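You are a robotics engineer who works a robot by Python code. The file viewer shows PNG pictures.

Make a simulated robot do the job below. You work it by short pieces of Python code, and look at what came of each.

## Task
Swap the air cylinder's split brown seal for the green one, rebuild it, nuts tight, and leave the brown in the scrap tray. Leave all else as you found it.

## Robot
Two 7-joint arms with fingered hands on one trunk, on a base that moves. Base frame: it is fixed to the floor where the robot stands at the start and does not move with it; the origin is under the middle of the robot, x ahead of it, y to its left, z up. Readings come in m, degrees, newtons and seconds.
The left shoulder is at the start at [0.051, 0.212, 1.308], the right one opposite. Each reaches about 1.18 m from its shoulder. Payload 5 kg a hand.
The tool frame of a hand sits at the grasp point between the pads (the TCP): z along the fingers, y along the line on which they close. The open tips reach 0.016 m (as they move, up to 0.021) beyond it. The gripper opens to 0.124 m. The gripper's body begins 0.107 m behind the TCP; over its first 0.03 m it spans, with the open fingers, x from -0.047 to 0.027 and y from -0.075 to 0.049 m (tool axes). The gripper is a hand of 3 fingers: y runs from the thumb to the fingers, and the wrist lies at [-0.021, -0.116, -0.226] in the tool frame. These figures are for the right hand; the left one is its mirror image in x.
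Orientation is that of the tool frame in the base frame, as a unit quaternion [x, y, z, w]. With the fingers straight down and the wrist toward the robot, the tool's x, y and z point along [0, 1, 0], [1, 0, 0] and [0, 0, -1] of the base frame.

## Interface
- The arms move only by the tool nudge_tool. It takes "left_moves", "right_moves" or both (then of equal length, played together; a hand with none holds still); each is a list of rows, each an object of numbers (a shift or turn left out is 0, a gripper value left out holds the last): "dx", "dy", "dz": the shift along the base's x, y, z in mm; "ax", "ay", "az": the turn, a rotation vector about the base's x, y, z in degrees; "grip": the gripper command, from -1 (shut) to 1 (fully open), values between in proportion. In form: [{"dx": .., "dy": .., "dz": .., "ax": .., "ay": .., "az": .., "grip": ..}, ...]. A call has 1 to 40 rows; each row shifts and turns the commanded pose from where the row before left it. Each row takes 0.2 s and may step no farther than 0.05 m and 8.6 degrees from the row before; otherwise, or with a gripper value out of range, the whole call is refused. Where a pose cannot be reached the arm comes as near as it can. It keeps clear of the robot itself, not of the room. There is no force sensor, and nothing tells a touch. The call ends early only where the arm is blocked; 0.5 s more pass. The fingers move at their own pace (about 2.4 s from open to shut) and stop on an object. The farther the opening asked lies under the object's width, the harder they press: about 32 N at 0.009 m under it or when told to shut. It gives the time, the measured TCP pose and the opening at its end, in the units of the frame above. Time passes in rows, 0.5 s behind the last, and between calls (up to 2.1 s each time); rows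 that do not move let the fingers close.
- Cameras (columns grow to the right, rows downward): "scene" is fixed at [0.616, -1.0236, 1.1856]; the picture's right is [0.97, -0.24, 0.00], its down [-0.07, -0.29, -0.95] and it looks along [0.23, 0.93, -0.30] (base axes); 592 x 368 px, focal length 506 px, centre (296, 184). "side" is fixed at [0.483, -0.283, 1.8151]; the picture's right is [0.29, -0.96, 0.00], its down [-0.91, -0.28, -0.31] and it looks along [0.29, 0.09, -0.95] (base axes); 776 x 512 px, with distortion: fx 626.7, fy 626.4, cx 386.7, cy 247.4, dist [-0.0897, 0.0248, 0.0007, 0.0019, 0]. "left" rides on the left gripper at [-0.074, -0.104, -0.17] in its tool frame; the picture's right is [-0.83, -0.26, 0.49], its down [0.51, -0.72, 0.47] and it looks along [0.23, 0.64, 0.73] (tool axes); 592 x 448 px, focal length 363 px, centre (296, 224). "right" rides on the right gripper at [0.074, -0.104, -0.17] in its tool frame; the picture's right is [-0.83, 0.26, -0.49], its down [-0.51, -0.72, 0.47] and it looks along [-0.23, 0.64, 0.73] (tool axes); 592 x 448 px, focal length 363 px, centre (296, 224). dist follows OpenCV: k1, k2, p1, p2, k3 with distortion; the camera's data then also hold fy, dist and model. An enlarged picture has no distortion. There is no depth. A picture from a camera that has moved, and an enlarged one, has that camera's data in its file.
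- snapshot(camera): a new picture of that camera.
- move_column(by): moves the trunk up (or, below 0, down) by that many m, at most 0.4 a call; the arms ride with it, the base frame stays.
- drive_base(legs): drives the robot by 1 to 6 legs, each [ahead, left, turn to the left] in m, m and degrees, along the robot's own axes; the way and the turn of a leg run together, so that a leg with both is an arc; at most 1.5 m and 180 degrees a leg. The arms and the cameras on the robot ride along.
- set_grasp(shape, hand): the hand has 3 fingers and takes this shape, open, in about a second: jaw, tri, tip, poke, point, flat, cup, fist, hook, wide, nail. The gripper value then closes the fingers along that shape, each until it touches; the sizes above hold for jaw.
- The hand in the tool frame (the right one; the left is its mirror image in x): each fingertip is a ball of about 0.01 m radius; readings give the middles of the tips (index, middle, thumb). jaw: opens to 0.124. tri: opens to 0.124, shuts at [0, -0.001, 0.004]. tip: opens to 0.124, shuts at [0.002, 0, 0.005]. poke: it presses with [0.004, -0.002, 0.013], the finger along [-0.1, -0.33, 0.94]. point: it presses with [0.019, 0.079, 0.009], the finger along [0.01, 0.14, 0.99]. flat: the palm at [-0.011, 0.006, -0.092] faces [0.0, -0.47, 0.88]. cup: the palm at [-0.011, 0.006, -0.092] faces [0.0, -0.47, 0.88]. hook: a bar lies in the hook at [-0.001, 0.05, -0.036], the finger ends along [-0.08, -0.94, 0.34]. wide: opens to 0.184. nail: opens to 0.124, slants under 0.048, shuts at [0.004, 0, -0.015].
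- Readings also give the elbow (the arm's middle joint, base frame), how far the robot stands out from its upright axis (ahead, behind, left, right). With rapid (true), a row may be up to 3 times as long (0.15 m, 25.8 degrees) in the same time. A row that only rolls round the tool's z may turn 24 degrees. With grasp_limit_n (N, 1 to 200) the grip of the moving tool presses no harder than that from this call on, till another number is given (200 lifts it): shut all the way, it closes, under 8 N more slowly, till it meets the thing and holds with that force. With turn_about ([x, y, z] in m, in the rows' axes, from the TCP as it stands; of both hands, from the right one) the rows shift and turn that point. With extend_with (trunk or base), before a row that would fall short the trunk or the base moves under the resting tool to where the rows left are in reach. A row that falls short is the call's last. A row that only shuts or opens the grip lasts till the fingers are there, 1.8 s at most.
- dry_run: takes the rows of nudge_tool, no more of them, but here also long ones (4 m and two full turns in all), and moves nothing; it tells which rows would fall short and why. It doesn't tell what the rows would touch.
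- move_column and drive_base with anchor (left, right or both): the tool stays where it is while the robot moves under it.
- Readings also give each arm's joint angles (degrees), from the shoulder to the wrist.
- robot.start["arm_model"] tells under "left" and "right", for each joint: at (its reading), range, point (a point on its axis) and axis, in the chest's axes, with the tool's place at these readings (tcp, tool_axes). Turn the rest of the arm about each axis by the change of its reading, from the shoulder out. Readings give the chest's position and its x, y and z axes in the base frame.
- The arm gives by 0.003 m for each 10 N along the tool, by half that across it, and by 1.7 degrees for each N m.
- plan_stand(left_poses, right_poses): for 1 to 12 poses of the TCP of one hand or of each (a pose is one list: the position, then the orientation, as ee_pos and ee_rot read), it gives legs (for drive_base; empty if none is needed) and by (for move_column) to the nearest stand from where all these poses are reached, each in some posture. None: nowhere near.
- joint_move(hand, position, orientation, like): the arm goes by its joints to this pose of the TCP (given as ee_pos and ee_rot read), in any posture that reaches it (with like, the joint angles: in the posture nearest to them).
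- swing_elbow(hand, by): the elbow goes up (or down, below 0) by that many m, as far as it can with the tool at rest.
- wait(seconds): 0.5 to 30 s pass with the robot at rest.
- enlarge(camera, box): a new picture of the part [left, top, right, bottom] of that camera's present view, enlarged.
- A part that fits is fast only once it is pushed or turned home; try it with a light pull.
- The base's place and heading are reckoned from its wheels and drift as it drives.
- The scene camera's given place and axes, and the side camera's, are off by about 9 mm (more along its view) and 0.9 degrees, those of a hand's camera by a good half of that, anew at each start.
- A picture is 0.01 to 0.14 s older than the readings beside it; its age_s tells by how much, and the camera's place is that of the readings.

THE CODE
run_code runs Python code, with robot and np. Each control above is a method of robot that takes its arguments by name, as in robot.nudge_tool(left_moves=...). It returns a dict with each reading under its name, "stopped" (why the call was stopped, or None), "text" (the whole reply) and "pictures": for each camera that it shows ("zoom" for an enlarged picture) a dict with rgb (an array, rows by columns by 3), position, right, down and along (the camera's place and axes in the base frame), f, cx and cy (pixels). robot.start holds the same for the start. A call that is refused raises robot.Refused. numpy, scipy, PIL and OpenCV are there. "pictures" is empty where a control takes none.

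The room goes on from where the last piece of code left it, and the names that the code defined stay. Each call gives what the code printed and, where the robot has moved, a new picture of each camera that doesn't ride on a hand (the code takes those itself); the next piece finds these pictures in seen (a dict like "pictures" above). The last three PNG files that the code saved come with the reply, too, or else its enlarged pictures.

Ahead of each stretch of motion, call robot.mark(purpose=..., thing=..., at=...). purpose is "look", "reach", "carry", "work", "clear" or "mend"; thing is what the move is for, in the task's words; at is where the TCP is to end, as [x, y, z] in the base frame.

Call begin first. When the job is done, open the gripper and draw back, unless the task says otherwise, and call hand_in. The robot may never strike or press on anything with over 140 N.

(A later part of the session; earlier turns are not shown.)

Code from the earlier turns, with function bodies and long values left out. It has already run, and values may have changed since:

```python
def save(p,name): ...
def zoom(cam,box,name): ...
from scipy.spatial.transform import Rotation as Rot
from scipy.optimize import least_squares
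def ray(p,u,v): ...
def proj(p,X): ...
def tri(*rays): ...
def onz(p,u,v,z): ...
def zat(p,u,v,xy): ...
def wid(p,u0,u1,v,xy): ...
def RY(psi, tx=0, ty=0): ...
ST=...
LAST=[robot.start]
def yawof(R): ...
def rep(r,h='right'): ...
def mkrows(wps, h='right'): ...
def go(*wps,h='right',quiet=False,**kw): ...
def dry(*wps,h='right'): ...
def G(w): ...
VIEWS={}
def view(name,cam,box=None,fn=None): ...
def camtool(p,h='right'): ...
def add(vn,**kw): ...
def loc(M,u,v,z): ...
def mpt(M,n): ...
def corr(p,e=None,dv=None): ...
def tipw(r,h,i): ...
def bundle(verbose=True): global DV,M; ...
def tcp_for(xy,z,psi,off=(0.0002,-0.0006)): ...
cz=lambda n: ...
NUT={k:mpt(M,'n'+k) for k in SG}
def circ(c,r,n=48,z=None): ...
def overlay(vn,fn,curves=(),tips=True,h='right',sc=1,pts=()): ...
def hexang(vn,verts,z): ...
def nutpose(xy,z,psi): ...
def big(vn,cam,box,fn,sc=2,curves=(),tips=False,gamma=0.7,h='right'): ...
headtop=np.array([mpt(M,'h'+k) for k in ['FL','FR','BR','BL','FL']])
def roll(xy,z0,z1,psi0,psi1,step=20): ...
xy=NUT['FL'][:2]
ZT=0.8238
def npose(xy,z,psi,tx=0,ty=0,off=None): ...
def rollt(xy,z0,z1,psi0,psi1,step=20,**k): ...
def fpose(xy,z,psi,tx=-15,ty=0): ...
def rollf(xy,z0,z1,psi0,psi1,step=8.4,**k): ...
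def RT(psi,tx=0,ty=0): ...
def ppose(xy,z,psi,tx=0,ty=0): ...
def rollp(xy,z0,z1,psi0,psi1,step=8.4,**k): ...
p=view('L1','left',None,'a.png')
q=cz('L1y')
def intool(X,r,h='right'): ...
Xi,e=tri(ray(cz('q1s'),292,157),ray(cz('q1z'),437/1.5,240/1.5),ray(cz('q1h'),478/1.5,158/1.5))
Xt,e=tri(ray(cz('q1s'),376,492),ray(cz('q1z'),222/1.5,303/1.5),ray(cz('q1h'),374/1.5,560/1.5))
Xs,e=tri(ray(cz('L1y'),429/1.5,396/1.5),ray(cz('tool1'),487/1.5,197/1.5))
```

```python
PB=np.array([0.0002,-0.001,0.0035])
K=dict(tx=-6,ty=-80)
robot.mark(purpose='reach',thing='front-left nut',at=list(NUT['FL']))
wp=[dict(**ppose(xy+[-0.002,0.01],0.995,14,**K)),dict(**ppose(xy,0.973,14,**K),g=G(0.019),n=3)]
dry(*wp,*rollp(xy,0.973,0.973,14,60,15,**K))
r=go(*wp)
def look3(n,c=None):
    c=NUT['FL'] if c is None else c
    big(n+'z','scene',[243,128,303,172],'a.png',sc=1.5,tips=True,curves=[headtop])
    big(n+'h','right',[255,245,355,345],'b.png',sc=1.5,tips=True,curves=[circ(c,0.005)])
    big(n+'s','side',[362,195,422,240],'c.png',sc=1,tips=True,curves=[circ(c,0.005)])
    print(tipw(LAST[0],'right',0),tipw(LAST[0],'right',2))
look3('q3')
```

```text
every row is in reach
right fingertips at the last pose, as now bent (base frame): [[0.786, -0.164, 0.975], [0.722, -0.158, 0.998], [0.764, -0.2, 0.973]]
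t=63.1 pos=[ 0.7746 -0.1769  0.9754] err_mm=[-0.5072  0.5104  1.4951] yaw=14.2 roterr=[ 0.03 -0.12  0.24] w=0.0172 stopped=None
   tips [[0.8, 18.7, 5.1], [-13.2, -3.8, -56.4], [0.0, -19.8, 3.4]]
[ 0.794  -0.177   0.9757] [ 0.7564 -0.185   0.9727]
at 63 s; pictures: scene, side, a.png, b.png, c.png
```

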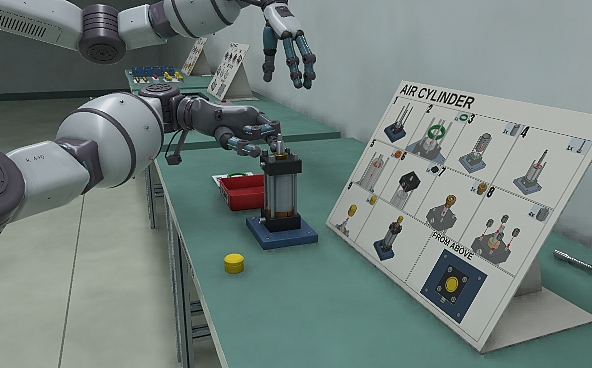

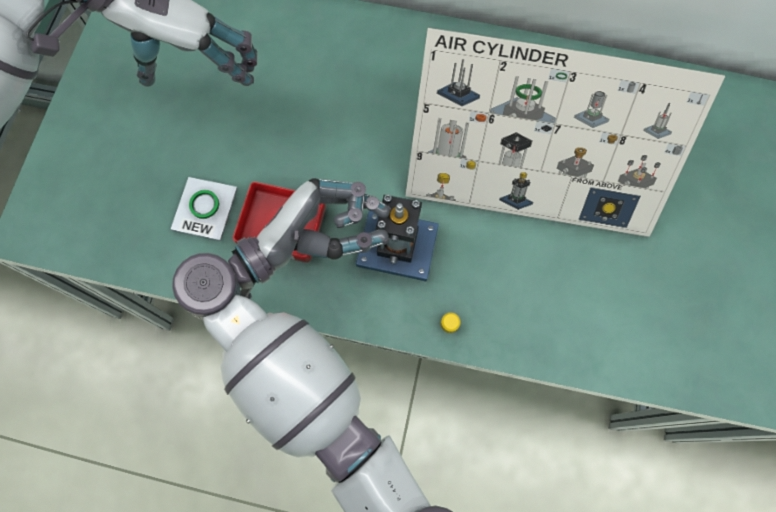

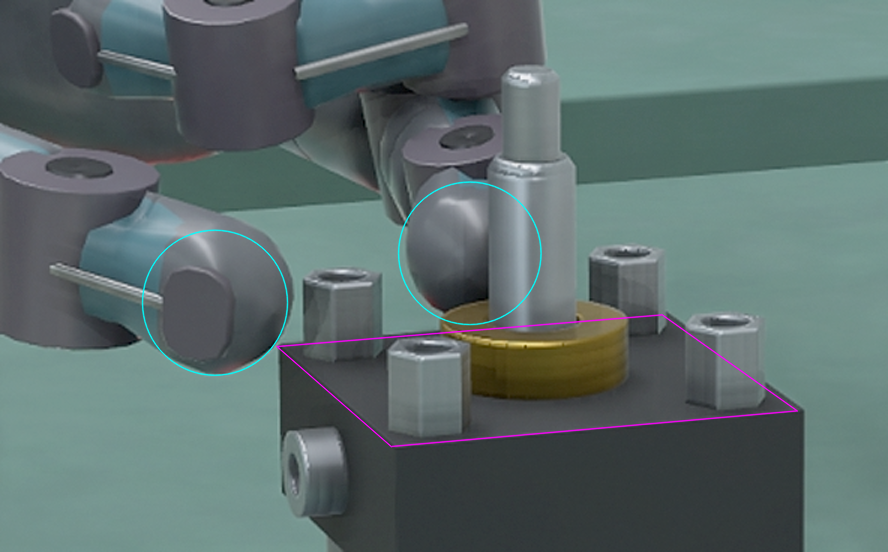

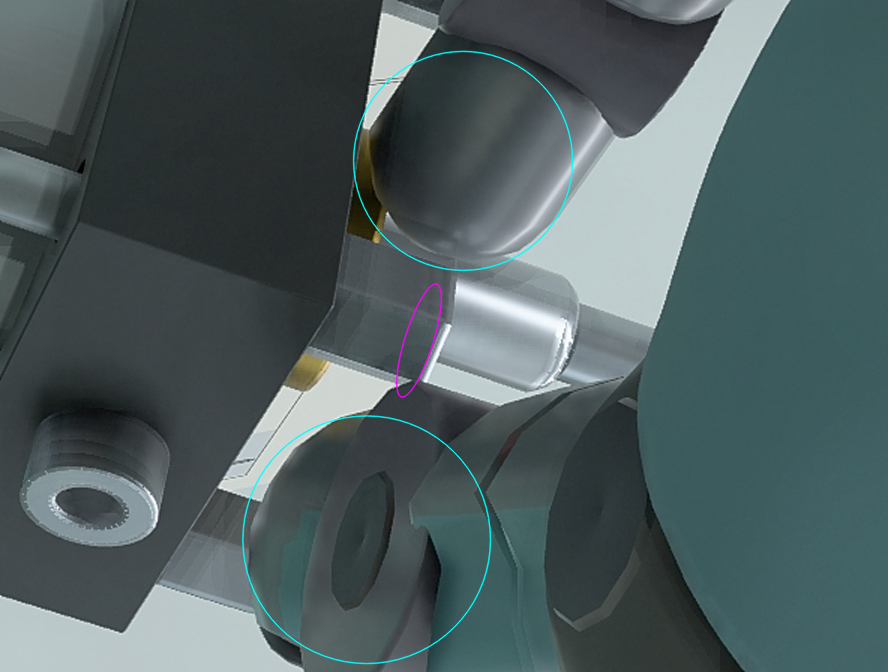

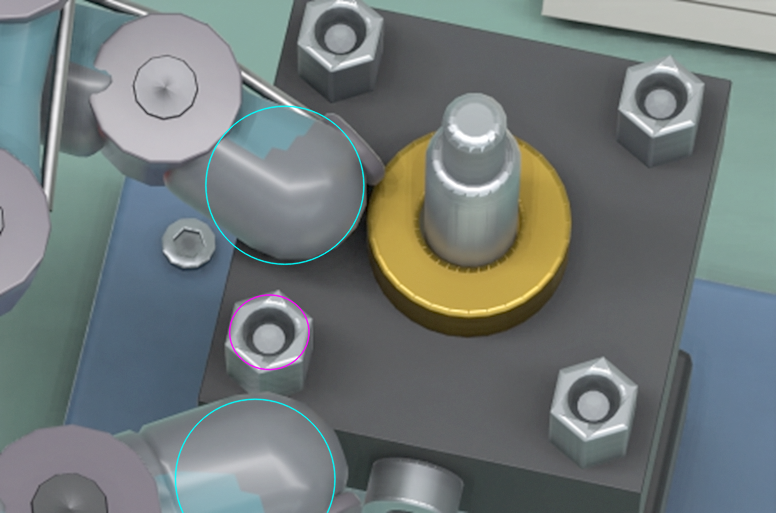

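```python
K=dict(tx=-2.5,ty=-80)
xy2=xy+[-0.0002,0.0008]
robot.mark(purpose='work',thing='front-left nut',at=list(NUT['FL']))
r=go(dict(**ppose(xy2,0.9675,15,**K),n=2),dict(g=-1),*rollp(xy2,0.9675,0.9675,15,47,8,**K))
look3('q4')
```

```text
t=66.2 pos=[ 0.773  -0.1806  0.972 ] err_mm=[-0.0112 -3.4906  3.6524] yaw=46.8 roterr=[-0.06 -0.17 -0.2 ] w=0.0031 stopped=None
   tips [[3.1, 11.7, 5.6], [-13.0, -2.5, -71.0], [0.0, -11.4, 1.9]]
[ 0.7848 -0.1754  0.9685] [ 0.7666 -0.1902  0.9712]
at 66 s; pictures: scene, side, a.png, b.png, c.png
```

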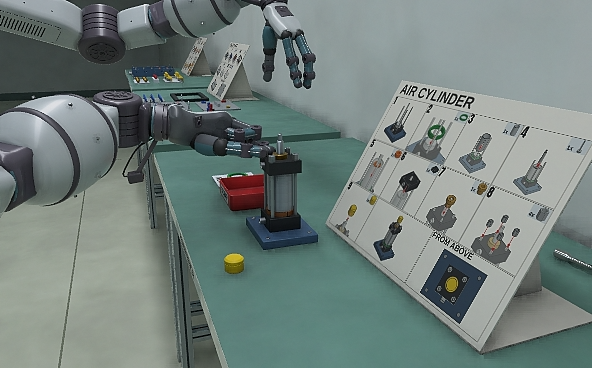

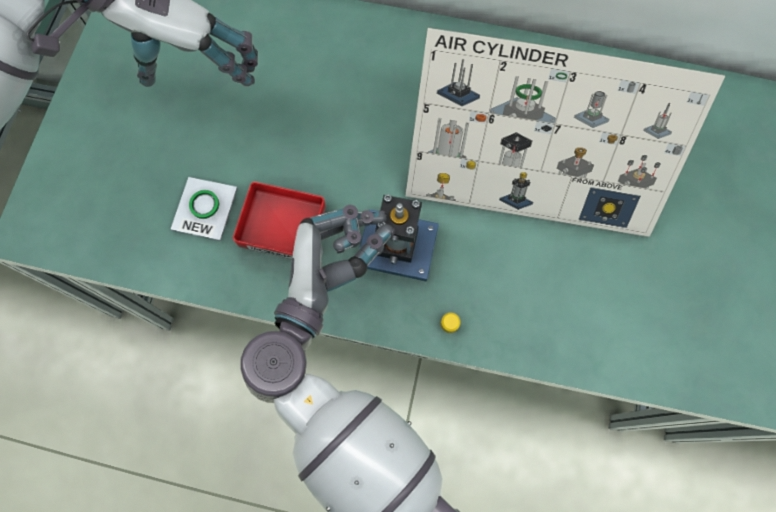

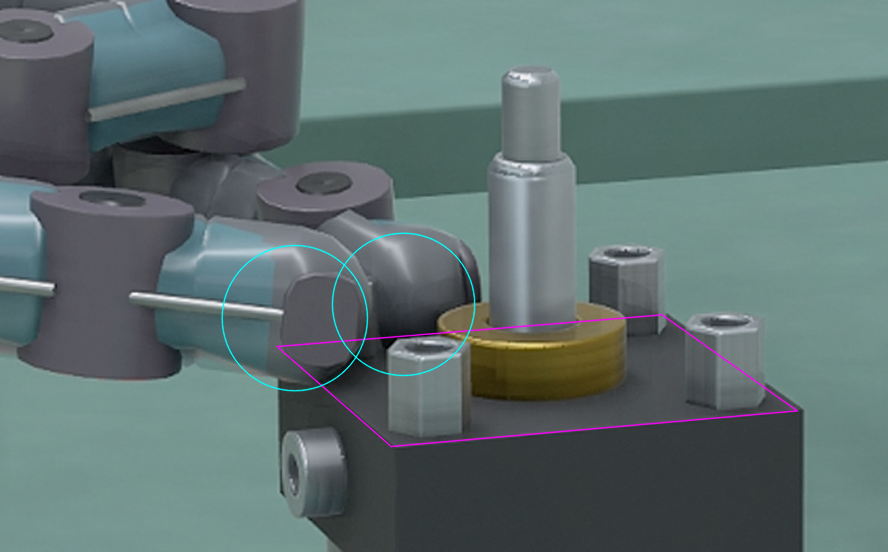

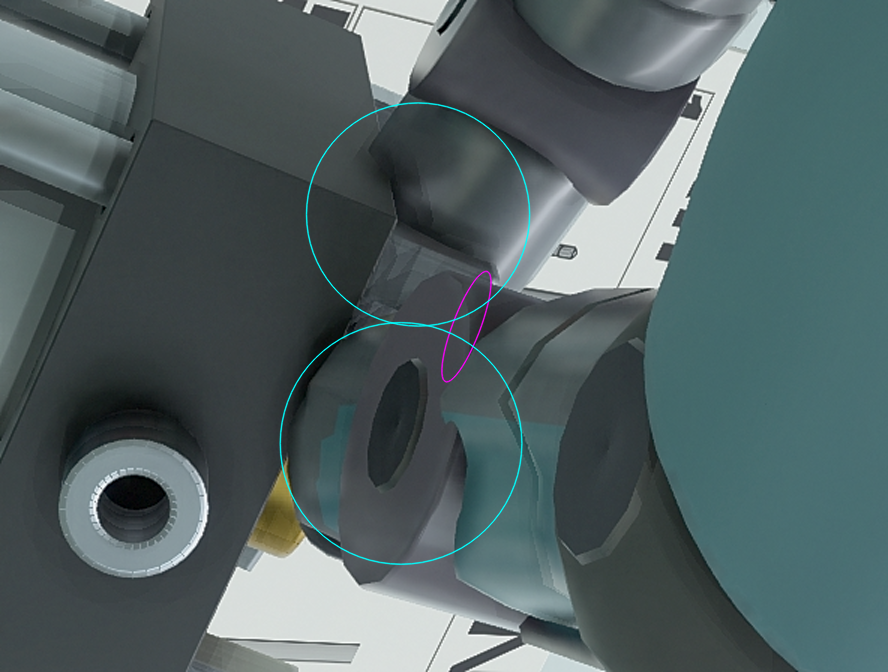

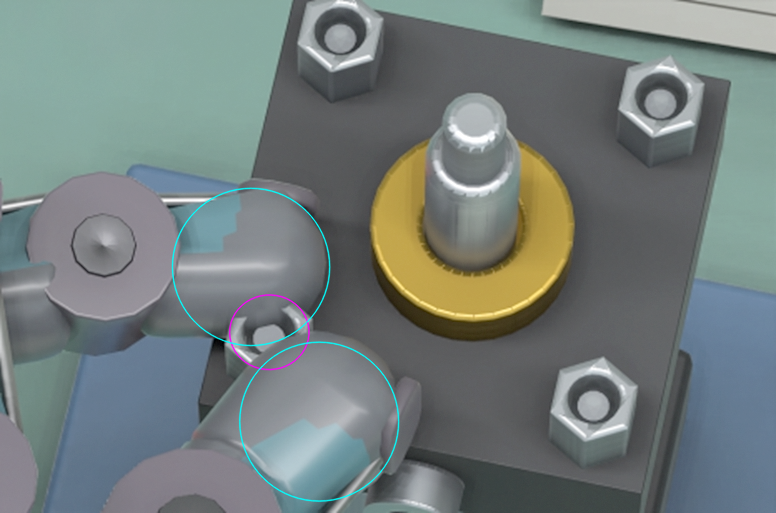

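```python
r=go(*rollp(xy2,0.9675,0.9675,47,72,25,**K),rapid=True)
look3('q5')
```

```text
t=66.9 pos=[ 0.7782 -0.1826  0.9731] err_mm=[ 6.298  -4.4297  4.7524] yaw=71.6 roterr=[-0.18 -0.6  -0.45] w=0.0031 stopped=None
   tips [[2.5, 10.2, 4.7], [-13.1, -1.8, -70.1], [0.6, -9.9, 2.0]]
[ 0.7855 -0.1741  0.9703] [ 0.7769 -0.1925  0.9717]
at 67 s; pictures: scene, side, a.png, b.png, c.png
```

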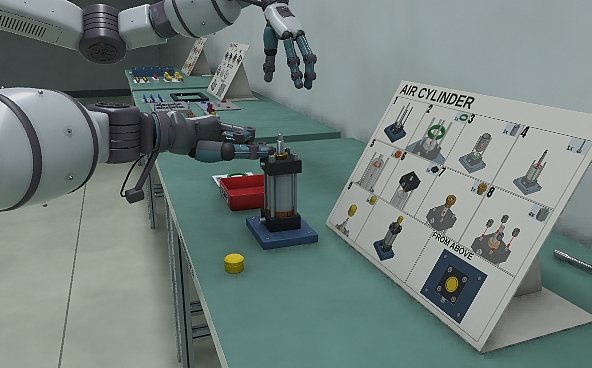

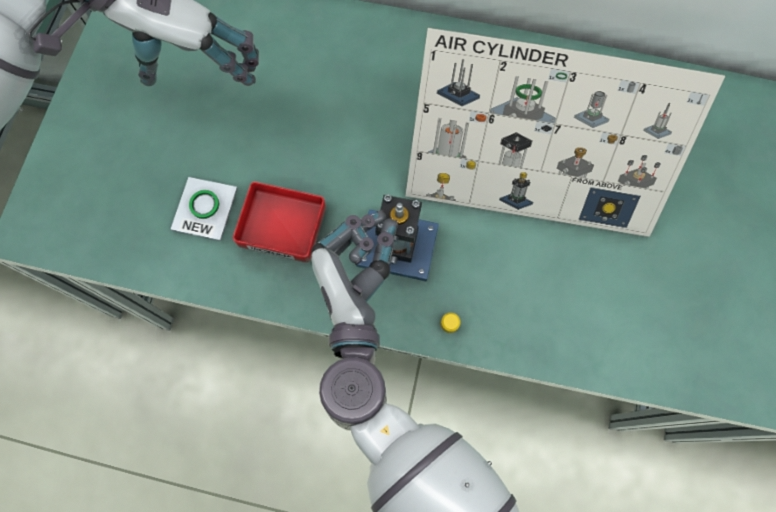

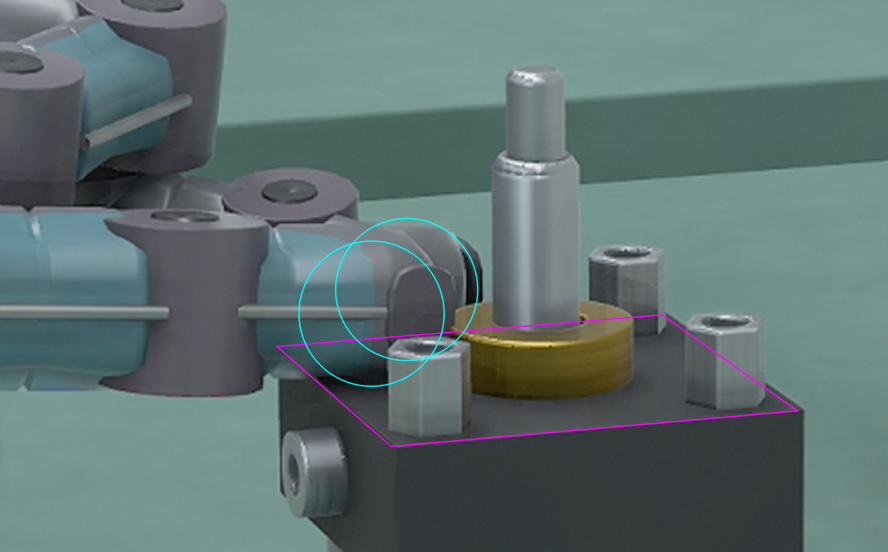

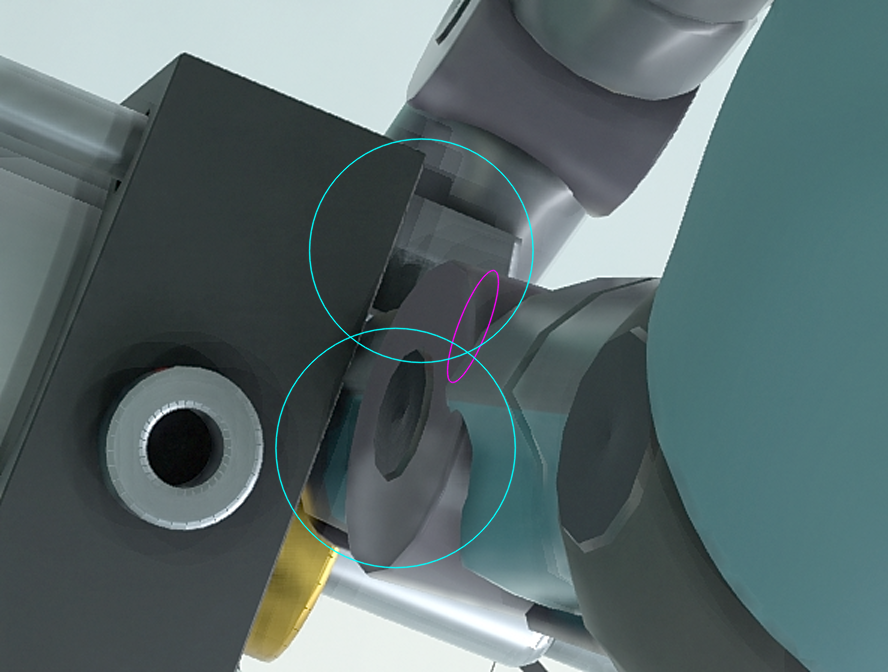

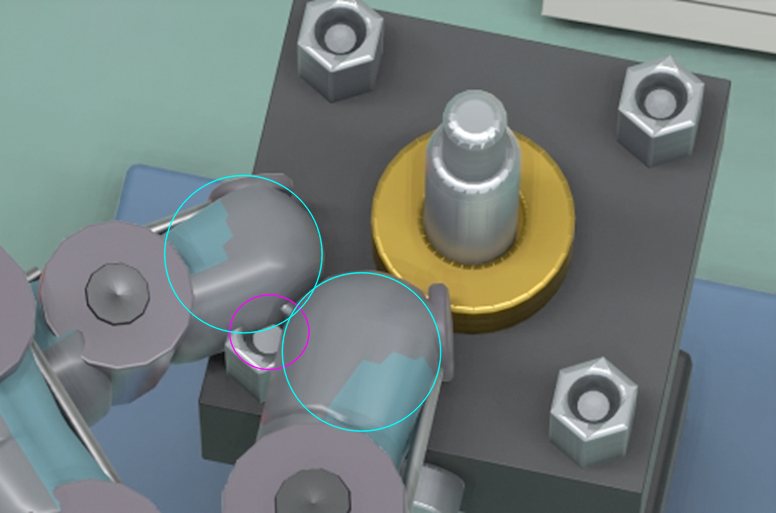

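```python
robot.mark(purpose='clear',thing='front-left nut',at=[0.745,-0.17,1.03])
r=go(dict(g=G(0.03)),dict(d=[-0.012,0.005,0.02],n=2),dict(d=[-0.015,0.005,0.04],n=2))
big('q6s','side',[362,195,422,240],'a.png',sc=1)
for t in (25,35,45,60):
    R=RT(8,0,t)
    rr=robot.plan_stand(right_poses=[[1.24,-0.57,0.84,*R.as_quat().tolist()],[1.22,-0.65,0.95,*R.as_quat().tolist()]]); print(t,R.apply([0,0,1]).round(2),rr['text'].replace('\n',' '))
# own arm model
AM=robot.start['arm_model']
def fk(h,q,chest=None):
    m=AM[h]; T=np.eye(4); pts=[]
    for i in range(7):
        a=np.array(m['axis'][i]); a/=np.linalg.norm(a); p=np.array(m['point'][i]); pts.append((T@np.r_[p,1])[:3])
        Rm=Rot.from_rotvec(a*np.radians(q[i]-m['at'][i])).as_matrix(); Ti=np.eye(4); Ti[:3,:3]=Rm; Ti[:3,3]=p-Rm@p; T=T@Ti
    tcp=(T@np.r_[m['tcp'],1])[:3]; Rm=T[:3,:3]@np.array(m['tool_axes']).T
    cp,ca=chest if chest else (np.array(LAST[0]['chest position']),np.array(LAST[0]['chest axes']).T)
    return cp+ca@tcp,Rot.from_matrix(ca@Rm),np.array([cp+ca@p for p in pts])
p_,R_,pts=fk('right',r['right_joint angles']); print(p_,r['right_ee_pos'],(R_*Rot.from_quat(r['right_ee_rot']).inv()).as_rotvec(degrees=True),pts[3],r['right_elbow'])
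```

```text
t=69.4 pos=[ 0.743  -0.1681  1.0297] err_mm=[-1.902   0.0703  1.3524] yaw=72.3 roterr=[-0.22 -0.14  0.24] w=0.03 stopped=None
   tips [[1.9, 24.9, 4.5], [-13.9, -4.0, -56.8], [0.2, -26.2, 3.8]]
25 [-0.06  0.42 -0.91] legs: [[0.45, -0.15, 0.0]] by: -0.1
35 [-0.08  0.57 -0.82] legs: [[0.45, -0.225, 0.0]] by: -0.1
45 [-0.1   0.7  -0.71] legs: [[0.45, -0.225, 0.0]] by: -0.1
60 [-0.12  0.86 -0.5 ] legs: [[0.45, -0.3, 0.0]] by: -0.1
[ 0.743  -0.1673  1.0293] [0.743, -0.1681, 1.0297] [ 0.1133  0.0942 -0.0482] [ 0.2682 -0.5905  1.1106] [0.2694, -0.593, 1.1102]
at 69 s; pictures: scene, side, a.png
```

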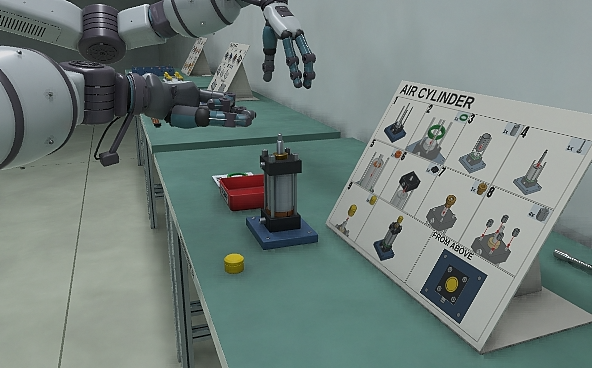

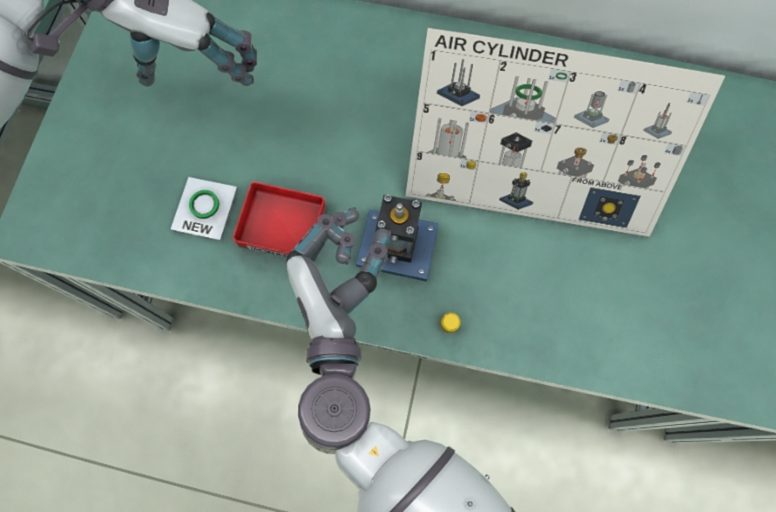

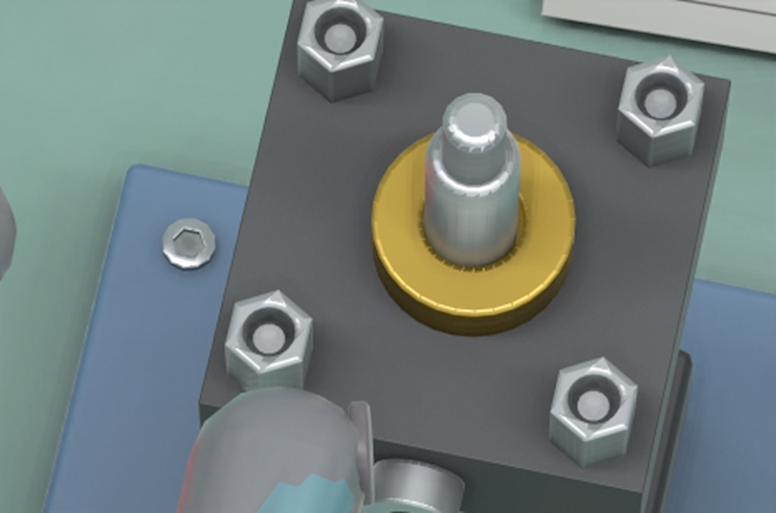

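```python
K=dict(tx=-2.5,ty=-80)
robot.mark(purpose='work',thing='front-left nut',at=list(NUT['FL']))
r=go(dict(**ppose(xy2,0.992,38,**K),g=G(0.019)),dict(**ppose(xy2,0.970,38,**K),n=3),dict(g=-1))
r=go(dict(d=[0,0,0.006],n=2))
r=go(*rollp(xy2,0.976,0.977,38,54,8,**K))
look3('q7')
```

```text
t=72.5 pos=[ 0.7728 -0.1777  0.9726] err_mm=[-0.7082 -0.8408  1.7524] yaw=38.3 roterr=[ 0.1  -0.1   0.35] w=0.0026 stopped=None
   tips [[3.7, 12.1, 5.2], [-13.3, -4.4, -60.0], [0.0, -12.3, 2.8]]
t=73.2 pos=[ 0.7734 -0.1757  0.9751] err_mm=[-0.1082  1.1592 -1.7476] yaw=38.4 roterr=[0.32 0.15 0.44] w=0.001 stopped=None
   tips [[3.2, 11.4, 5.7], [-12.9, -4.1, -69.0], [1.0, -12.2, 2.9]]
t=74.1 pos=[ 0.7716 -0.1772  0.9847] err_mm=[-1.0554  0.156   6.8524] yaw=53.8 roterr=[-0.21 -0.5  -0.19] w=0.0012 stopped=None
   tips [[4.1, 7.0, 5.5], [-12.9, -2.8, -71.6], [1.1, -6.2, 0.9]]
[ 0.7797 -0.1742  0.9801] [ 0.7685 -0.1826  0.9832]
at 74 s; pictures: scene, side, a.png, b.png, c.png
```

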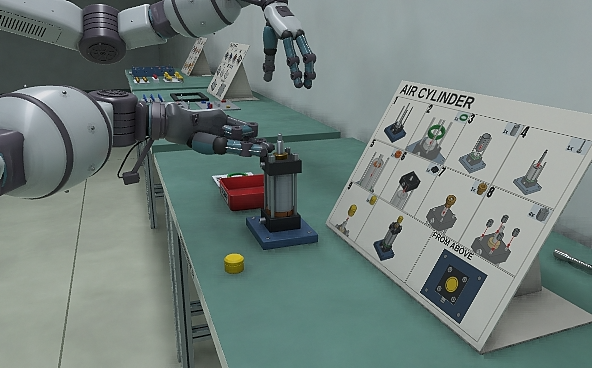

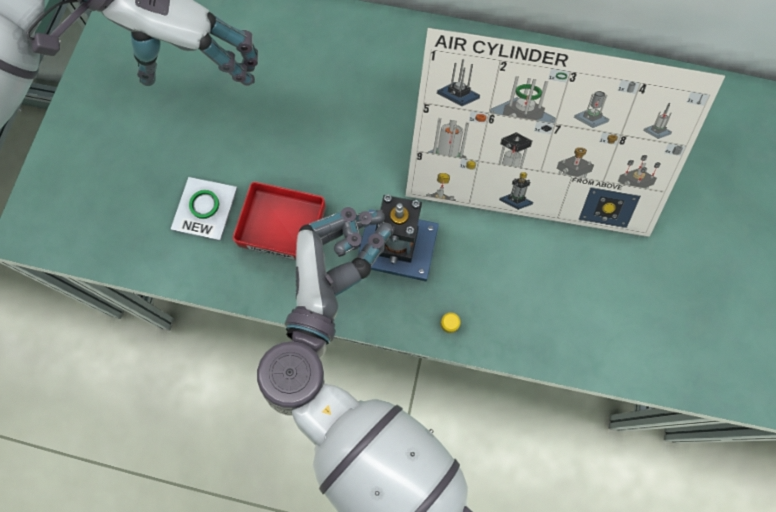

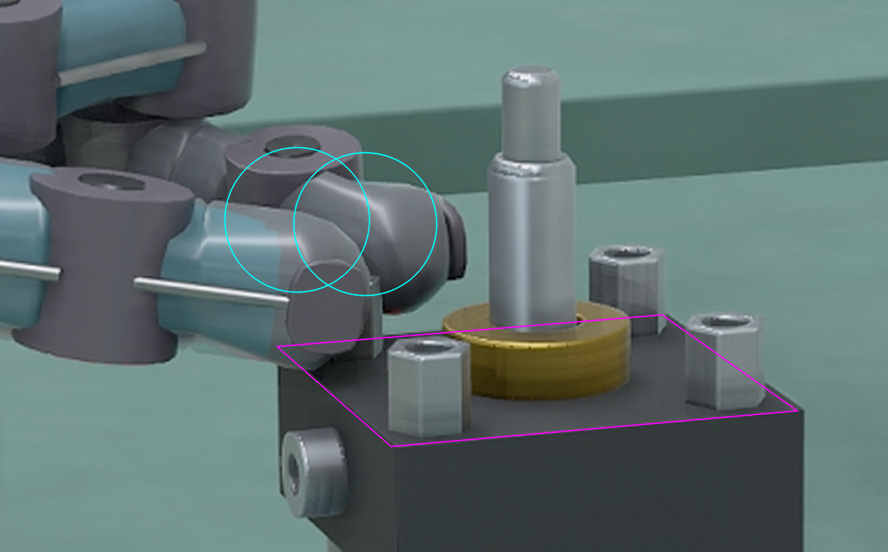

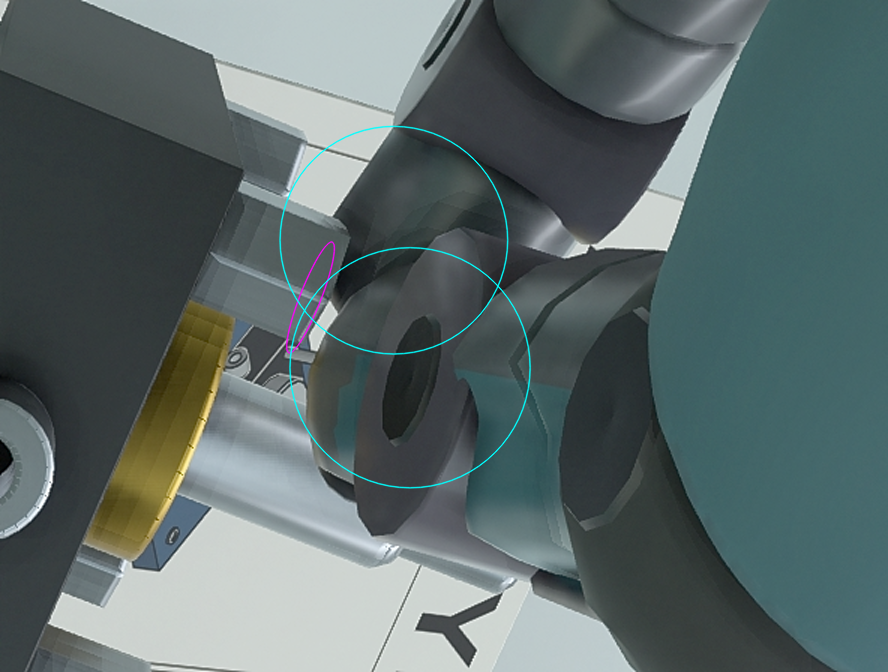

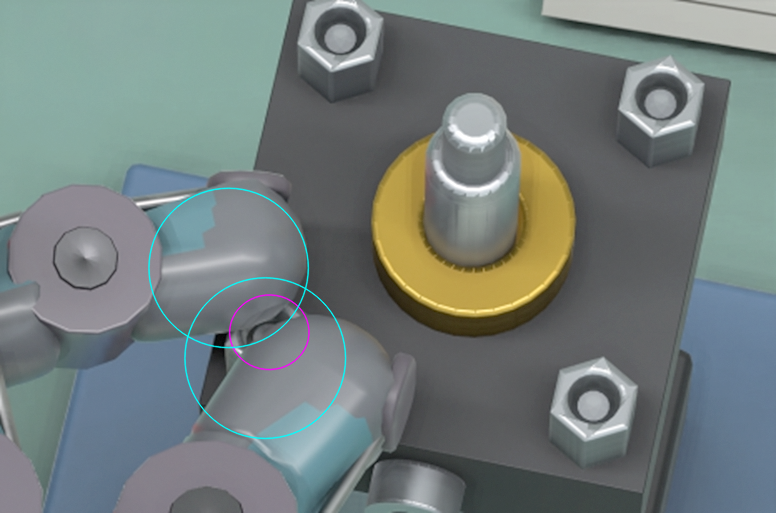

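```python
robot.mark(purpose='clear',thing='front-left nut',at=[0.745,-0.19,1.05])
r=go(dict(g=G(0.04),d=[-0.01,0.004,0.025],n=2),dict(d=[-0.02,-0.015,0.05],n=2))
def ik(h,p,R,q0,chest,wq=1e-3):
    lo=np.array(AM[h]['range'])[:,0]+3; hi=np.array(AM[h]['range'])[:,1]-3
    def f(q):
        a,b,_=fk(h,q,chest); return np.r_[(a-p)*1000,(b*R.inv()).as_rotvec(degrees=True)*3,(q-q0)*wq]
    s=least_squares(f,np.clip(q0,lo+.1,hi-.1),bounds=(lo,hi)); return s.x,np.linalg.norm(s.fun[:6]),fk(h,s.x,chest)[2]
cp=np.array(r['chest position']); ca=np.array(r['chest axes']).T
q0=np.array([74,35,-36,50,79,-60,-20.])
for bx,by in [(0.22,-0.4),(0.26,-0.4),(0.3,-0.3),(0.3,-0.4),(0.3,-0.5),(0.34,-0.4)]:
    for t in (25,40):
        q,e,pts=ik('right',np.array([1.24,-0.57,0.84]),RT(8,0,t),q0,(cp+[bx,by,0],ca))
        print(bx,by,t,round(e,1),q.round(0),'elbow',pts[3].round(2),'wrist',pts[5].round(2),pts[6].round(2))
```

```text
t=75.4 pos=[ 0.7405 -0.1889  1.0563] err_mm=[-2.1554 -0.544   3.4524] yaw=54.2 roterr=[-0.24 -0.16  0.15] w=0.0383 stopped=None
   tips [[1.1, 28.9, 4.7], [-13.4, -4.5, -57.1], [-0.2, -31.2, 4.0]]
0.22 -0.4 25 0.0 [ 84.  13. -40.  24.  73. -48. -11.] elbow [ 0.71 -0.7   1.12] wrist [ 1.14 -0.7   1.04] [ 1.17 -0.68  1.  ]
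0.22 -0.4 40 9.1 [ 89.  12. -61.   9. 118. -48. -27.] elbow [ 0.72 -0.68  1.15] wrist [ 1.13 -0.74  1.  ] [ 1.16 -0.71  0.97]
0.26 -0.4 25 0.0 [ 76.  21. -41.  45.  67. -51.   3.] elbow [ 0.7  -0.76  1.07] wrist [ 1.14 -0.7   1.04] [ 1.17 -0.68  1.  ]
0.26 -0.4 40 0.0 [ 76.  18. -33.  34.  83. -53. -11.] elbow [ 0.71 -0.74  1.07] wrist [ 1.15 -0.75  1.  ] [ 1.18 -0.71  0.97]
0.3 -0.3 25 0.0 [ 71.  30. -38.  53.  72. -53.  -1.] elbow [ 0.7  -0.73  1.06] wrist [ 1.14 -0.7   1.04] [ 1.17 -0.68  1.  ]
0.3 -0.3 40 0.0 [ 71.  27. -31.  42.  87. -57. -12.] elbow [ 0.71 -0.71  1.06] wrist [ 1.15 -0.75  1.  ] [ 1.18 -0.71  0.97]
0.3 -0.4 25 0.0 [ 70.  25. -40.  58.  63. -52.  10.] elbow [ 0.71 -0.79  1.04] wrist [ 1.14 -0.7   1.04] [ 1.17 -0.68  1.  ]
0.3 -0.4 40 0.0 [ 69.  24. -34.  50.  81. -52.  -1.] elbow [ 0.71 -0.78  1.04] wrist [ 1.15 -0.75  1.  ] [ 1.18 -0.71  0.97]
0.3 -0.5 25 0.0 [ 70.  19. -41.  60.  55. -52.  18.] elbow [ 0.72 -0.84  1.03] wrist [ 1.14 -0.7   1.04] [ 1.17 -0.68  1.  ]
0.3 -0.5 40 0.0 [ 69.  19. -37.  54.  73. -49.   8.] elbow [ 0.72 -0.84  1.02] wrist [ 1.15 -0.75  1.  ] [ 1.18 -0.71  0.97]
0.34 -0.4 25 0.0 [ 65.  29. -38.  68.  60. -54.  15.] elbow [ 0.72 -0.82  1.02] wrist [ 1.14 -0.7   1.04] [ 1.17 -0.68  1.  ]
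0.34 -0.4 40 0.0 [ 64.  28. -34.  62.  79. -51.   6.] elbow [ 0.71 -0.82  1.01] wrist [ 1.15 -0.75  1.  ] [ 1.18 -0.71  0.97]
at 75 s; pictures: scene, side
```

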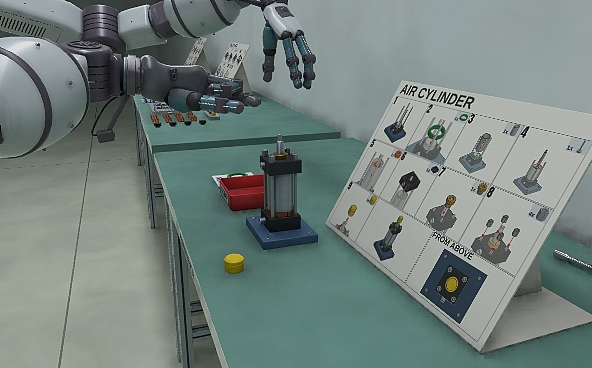

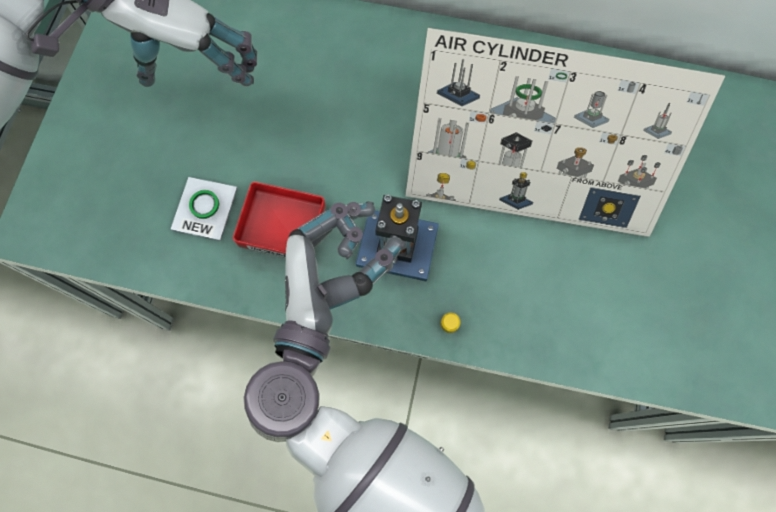

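```python
def go2(wl,wr,**kw):
    rl,sl=mkrows(wl,'left'); rr,sr=mkrows(wr,'right'); n=max(len(rl),len(rr))
    z=dict(dx=0.0); rl+= [z]*(n-len(rl)); rr+=[z]*(n-len(rr)); assert n<=40
    r=robot.nudge_tool(left_moves=rl,right_moves=rr,**kw); ST['left']=sl; ST['right']=sr
    rep(r,'left'); rep(r,'right')
    if r['stopped']: print(r['text'])
    return r
def sync(r):
    LAST[0]=r
    for h in ('left','right'): ST[h].update(p=np.array(r[h+'_ee_pos']),R=Rot.from_quat(r[h+'_ee_rot']))
wl=[dict(p=[0.53,0.33,1.19],R=RY(-30),n=14)]
wr=[dict(p=[0.66,-0.42,1.09],R=RT(8,0,32),n=14)]
dry(*wl,h='left'); dry(*wr)
robot.mark(purpose='reach',thing='nut driver',at=[1.24,-0.57,0.84])
r=go2(wl,wr)
print(r['stands out'],r['left_elbow'],r['right_elbow'],r['right_joint angles'])
```

```text
every row is in reach
left fingertips at the last pose, as now bent (base frame): [[0.587, 0.287, 1.187], [0.6, 0.309, 1.186], [0.468, 0.366, 1.189]]
every row is in reach
right fingertips at the last pose, as now bent (base frame): [[0.687, -0.412, 1.089], [0.661, -0.461, 1.135], [0.628, -0.422, 1.09]]
t=79.4 pos=[0.5292 0.3311 1.1916] err_mm=[-0.8  1.1  1.6] yaw=-29.9 roterr=[-0.2  -0.11  0.1 ] w=0.1238 stopped=None
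   tips [[-9.2, 70.3, 4.3], [16.4, 72.5, 4.8], [0.0, -71.1, 2.2]]
t=79.4 pos=[ 0.6579 -0.4192  1.0935] err_mm=[-2.1  0.8  3.5] yaw=7.9 roterr=[-0.14 -0.34 -0.08] w=0.0383 stopped=None
   tips [[1.1, 28.9, 4.7], [-13.4, -4.5, -57.1], [-0.2, -31.2, 4.0]]
[0.721, 0.26, 0.772, 0.76] [0.1237, 0.6834, 1.2729] [0.1342, -0.6824, 1.25] [58.3, 81.0, -36.6, 103.8, 106.1, -50.9, 14.4]
at 79 s; pictures: scene, side
```

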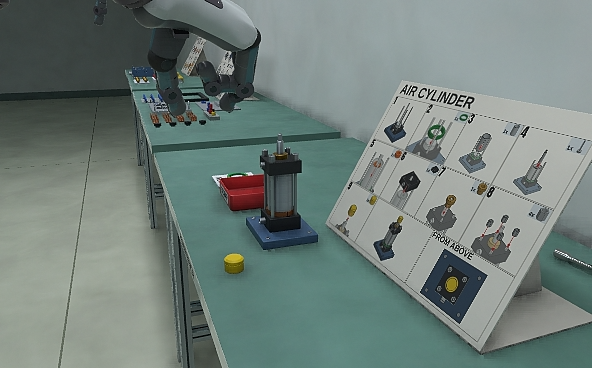

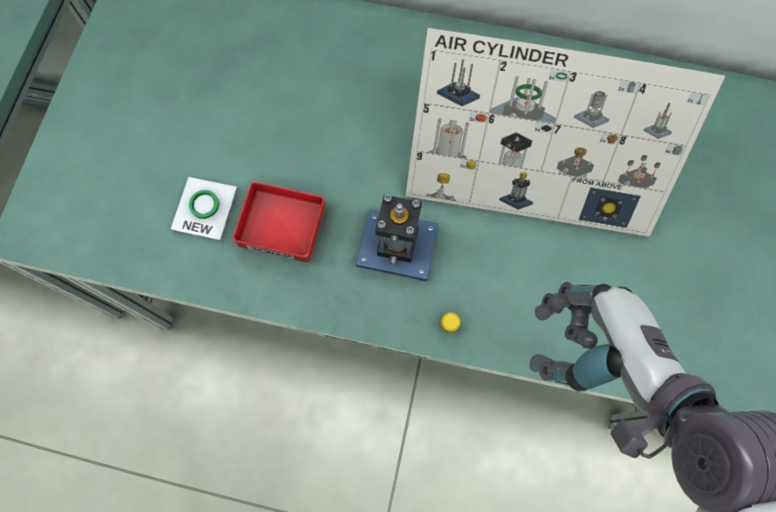

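```python
view('ref_side','side'); view('ref_scene','scene'); view('ref_tool','scene',[530,225,592,287])
r=robot.drive_base(legs=[[0.28,-0.35,0]]); print(r['text']); sync(r)
p=view('D1','right',None,'a.png')
print(proj(corr(p),[[1.216,-0.4,0.832],[1.24,-0.57,0.835]]))
```

```text
clock: 83.2
left_ee_pos: [0.8037, -0.0144, 1.1926]
left_ee_rot: [0.867, 0.499, 0.0, 0.002]
left_grip_width: 0.1238
left_shape: jaw
left_fingertips: [[-0.0092, 0.0703, 0.0043], [0.0164, 0.0725, 0.0048], [0.0, -0.0711, 0.0022]]
left_joint angles: [60.1, 82.9, -20.9, 131.0, 88.6, -72.3, 16.1]
left_elbow: [0.4033, 0.3416, 1.277]
right_ee_pos: [0.9292, -0.7658, 1.0956]
right_ee_rot: [0.632, 0.725, 0.181, -0.206]
right_grip_width: 0.0383
right_shape: tip
right_fingertips: [[0.0011, 0.0289, 0.0047], [-0.0134, -0.0045, -0.0571], [-0.0002, -0.0312, 0.004]]
right_joint angles: [58.4, 81.0, -36.6, 103.8, 106.1, -51.0, 14.4]
right_elbow: [0.4035, -1.0284, 1.2508]
trunk travel left (down, up): [-0.496, 0.068]
robot x, y, heading: [0.2749, -0.3443, -0.2]
stands out: [0.72, 0.26, 0.773, 0.759]
chest position: [0.3054, -0.3436, 1.3151]
chest axes: [[0.9391, -0.0051, -0.3435], [0.0052, 1.0, -0.0007], [0.3435, -0.0012, 0.9392]]
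[[181.4372 179.0778]
 [268.9875 193.189 ]]
at 83 s; pictures: scene, side, a.png
```

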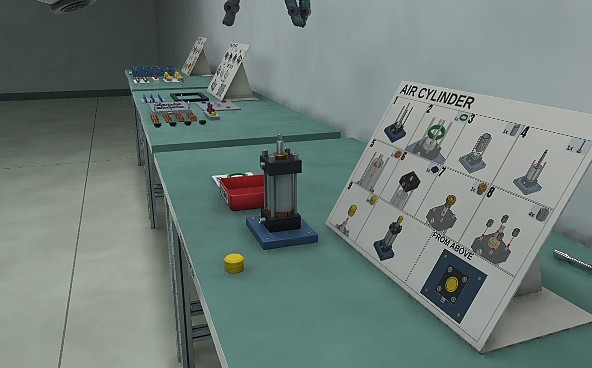

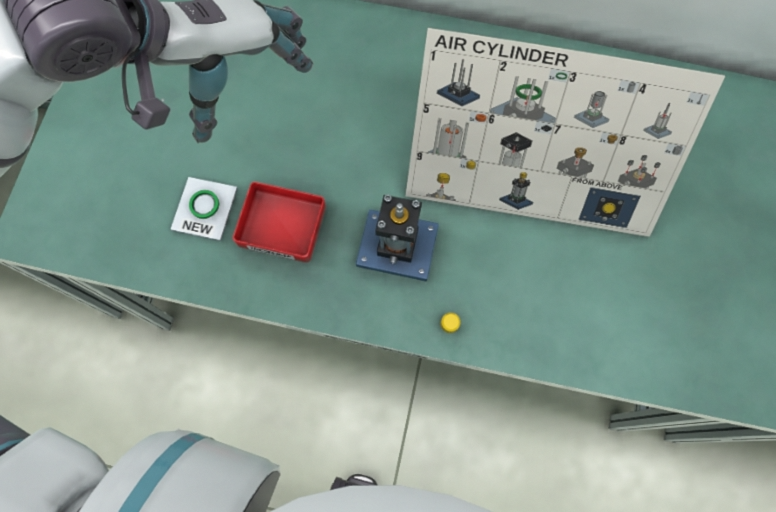

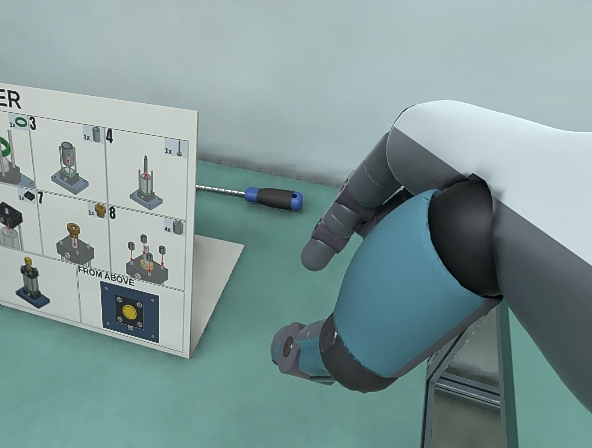

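```python
big('D1z','right',[185,160,325,240],'a.png',sc=1.5,gamma=0.9)
q=cz('D1')
print('TR',proj(q,[1.0901,-0.5821,1.086]),'BR',proj(q,[0.9407,-0.6021,0.8287]),'base',proj(q,[1.1194,-0.5759,0.8238]))
big('D1y','right',[150,220,270,370],'b.png',sc=1.5,gamma=0.9)
```

```text
TR [[197.0244 106.9308]] BR [[188.4929 354.5989]] base [[239.7197 247.4997]]
at 83 s; pictures: a.png, b.png
```

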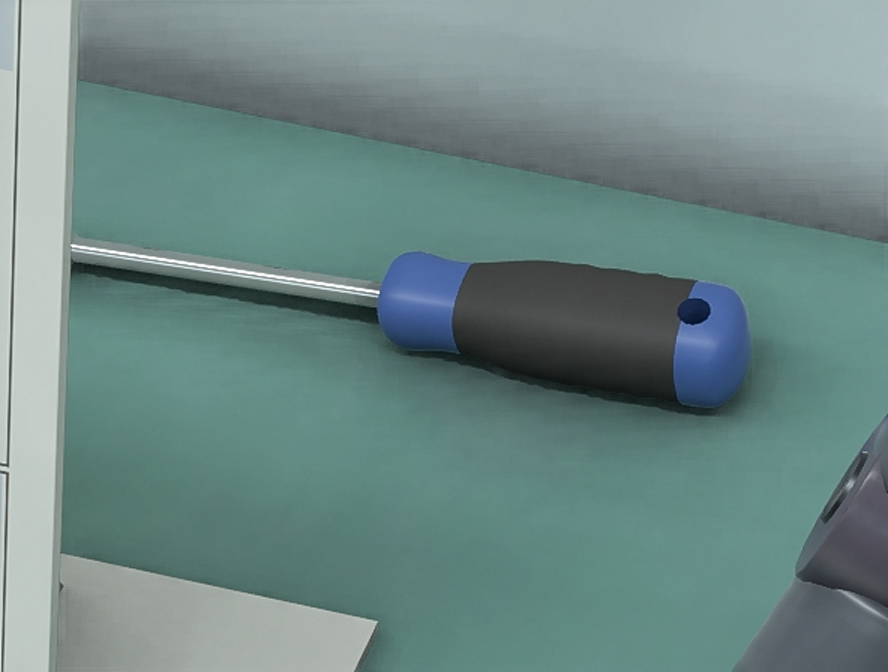

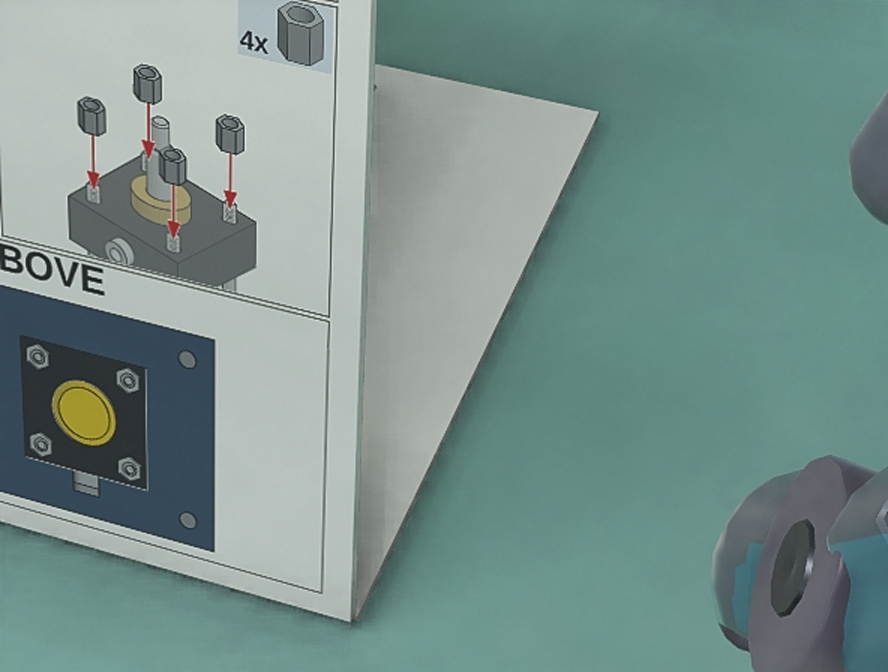

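```python
q=cz('D1z')
Hf=onz(q,385/1.5,296/1.5,ZT+0.0125); Hr=onz(q,742/1.5,350/1.5,ZT+0.016); Hm=onz(q,575/1.5,325/1.5,ZT+0.015)
print(Hf,Hr,Hm,np.linalg.norm(Hr-Hf),'dia',126/1.5/q['f']*((Hm-q['position'])@q['along']))
print('shaft',onz(q,75/1.5,249/1.5,ZT+0.009),'wall',onz(q,80/1.5,80/1.5,ZT),onz(q,888/1.5,243/1.5,ZT),'plate',onz(q,378/1.5,621/1.5,ZT+.002))
d=Hf-Hr; print('dir',np.degrees(np.arctan2(d[1],d[0])))
Rg=RT(10,0,32)
wp=[dict(p=[1.15,-0.72,1.02],R=Rg),dict(p=[Hm[0]-0.005,Hm[1]-0.035,0.91]),dict(p=[Hm[0],Hm[1],0.84])]
dry(*wp)
```

```text
[ 1.2221 -0.533   0.8363] [ 1.2364 -0.6347  0.8398] [ 1.2292 -0.5883  0.8388] 0.10274259948188139 dia 0.03443286349976793
shaft [ 1.2091 -0.4386  0.8328] wall [ 1.2854 -0.3879  0.8238] [ 1.3088 -0.651   0.8238] plate [ 1.1256 -0.5816  0.8258]
dir 98.0135531624984
every row is in reach
right fingertips at the last pose, as now bent (base frame): [[1.259, -0.581, 0.835], [1.234, -0.63, 0.88], [1.2, -0.592, 0.835]]
at 83 s; pictures: scene, side
```

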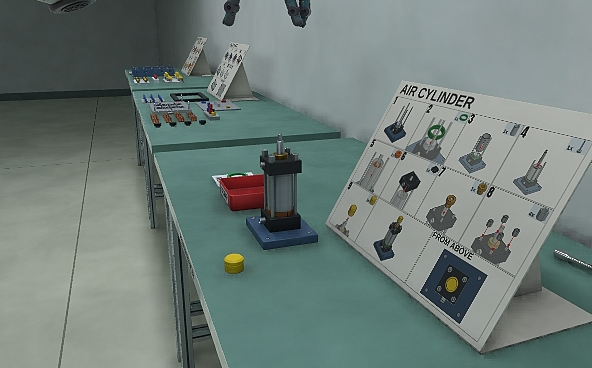

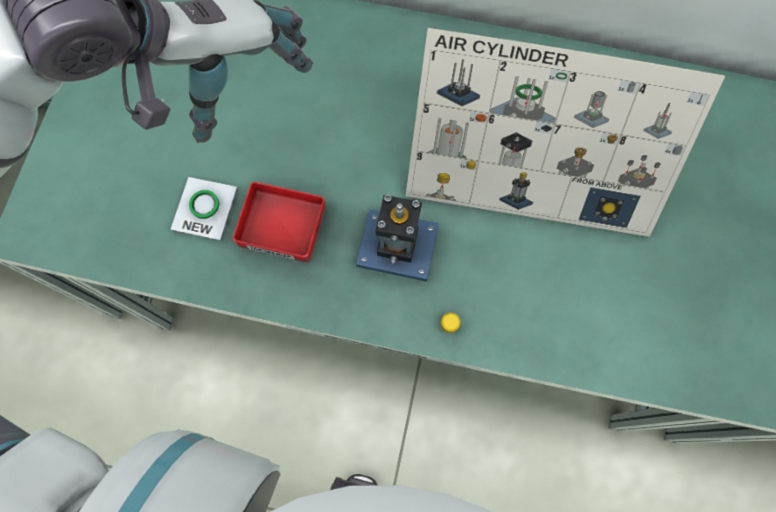

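```python
r=robot.set_grasp(shape='jaw',hand='right'); ST['right']['g']=1
Rg=RT(8,0,28)
r=go(dict(p=[1.13,-0.725,1.03],R=Rg,g=G(0.055),v=35),dict(p=[1.222,-0.625,0.915],v=28))
print(r['right_elbow'],r['right_joint angles'])
view('D2','right',None,'a.png')
big('D2z','right',[130,200,390,400],'b.png',sc=1.5,gamma=0.9,tips=True,curves=[np.array([Hf,Hr])])
```

```text
t=87.5 pos=[ 1.2257 -0.6263  0.9144] err_mm=[ 3.7 -1.3 -0.6] yaw=8.0 roterr=[-0.12 -0.    0.02] w=0.0547 stopped=None
   tips [[8.3, 37.3, 5.0], [-16.1, 37.0, 4.9], [0.3, -37.7, 3.8]]
[0.6839, -0.804, 1.1096] [78.2, 33.9, -47.2, 53.4, 82.4, -54.2, 1.7]
at 87 s; pictures: scene, side, a.png, b.png
```

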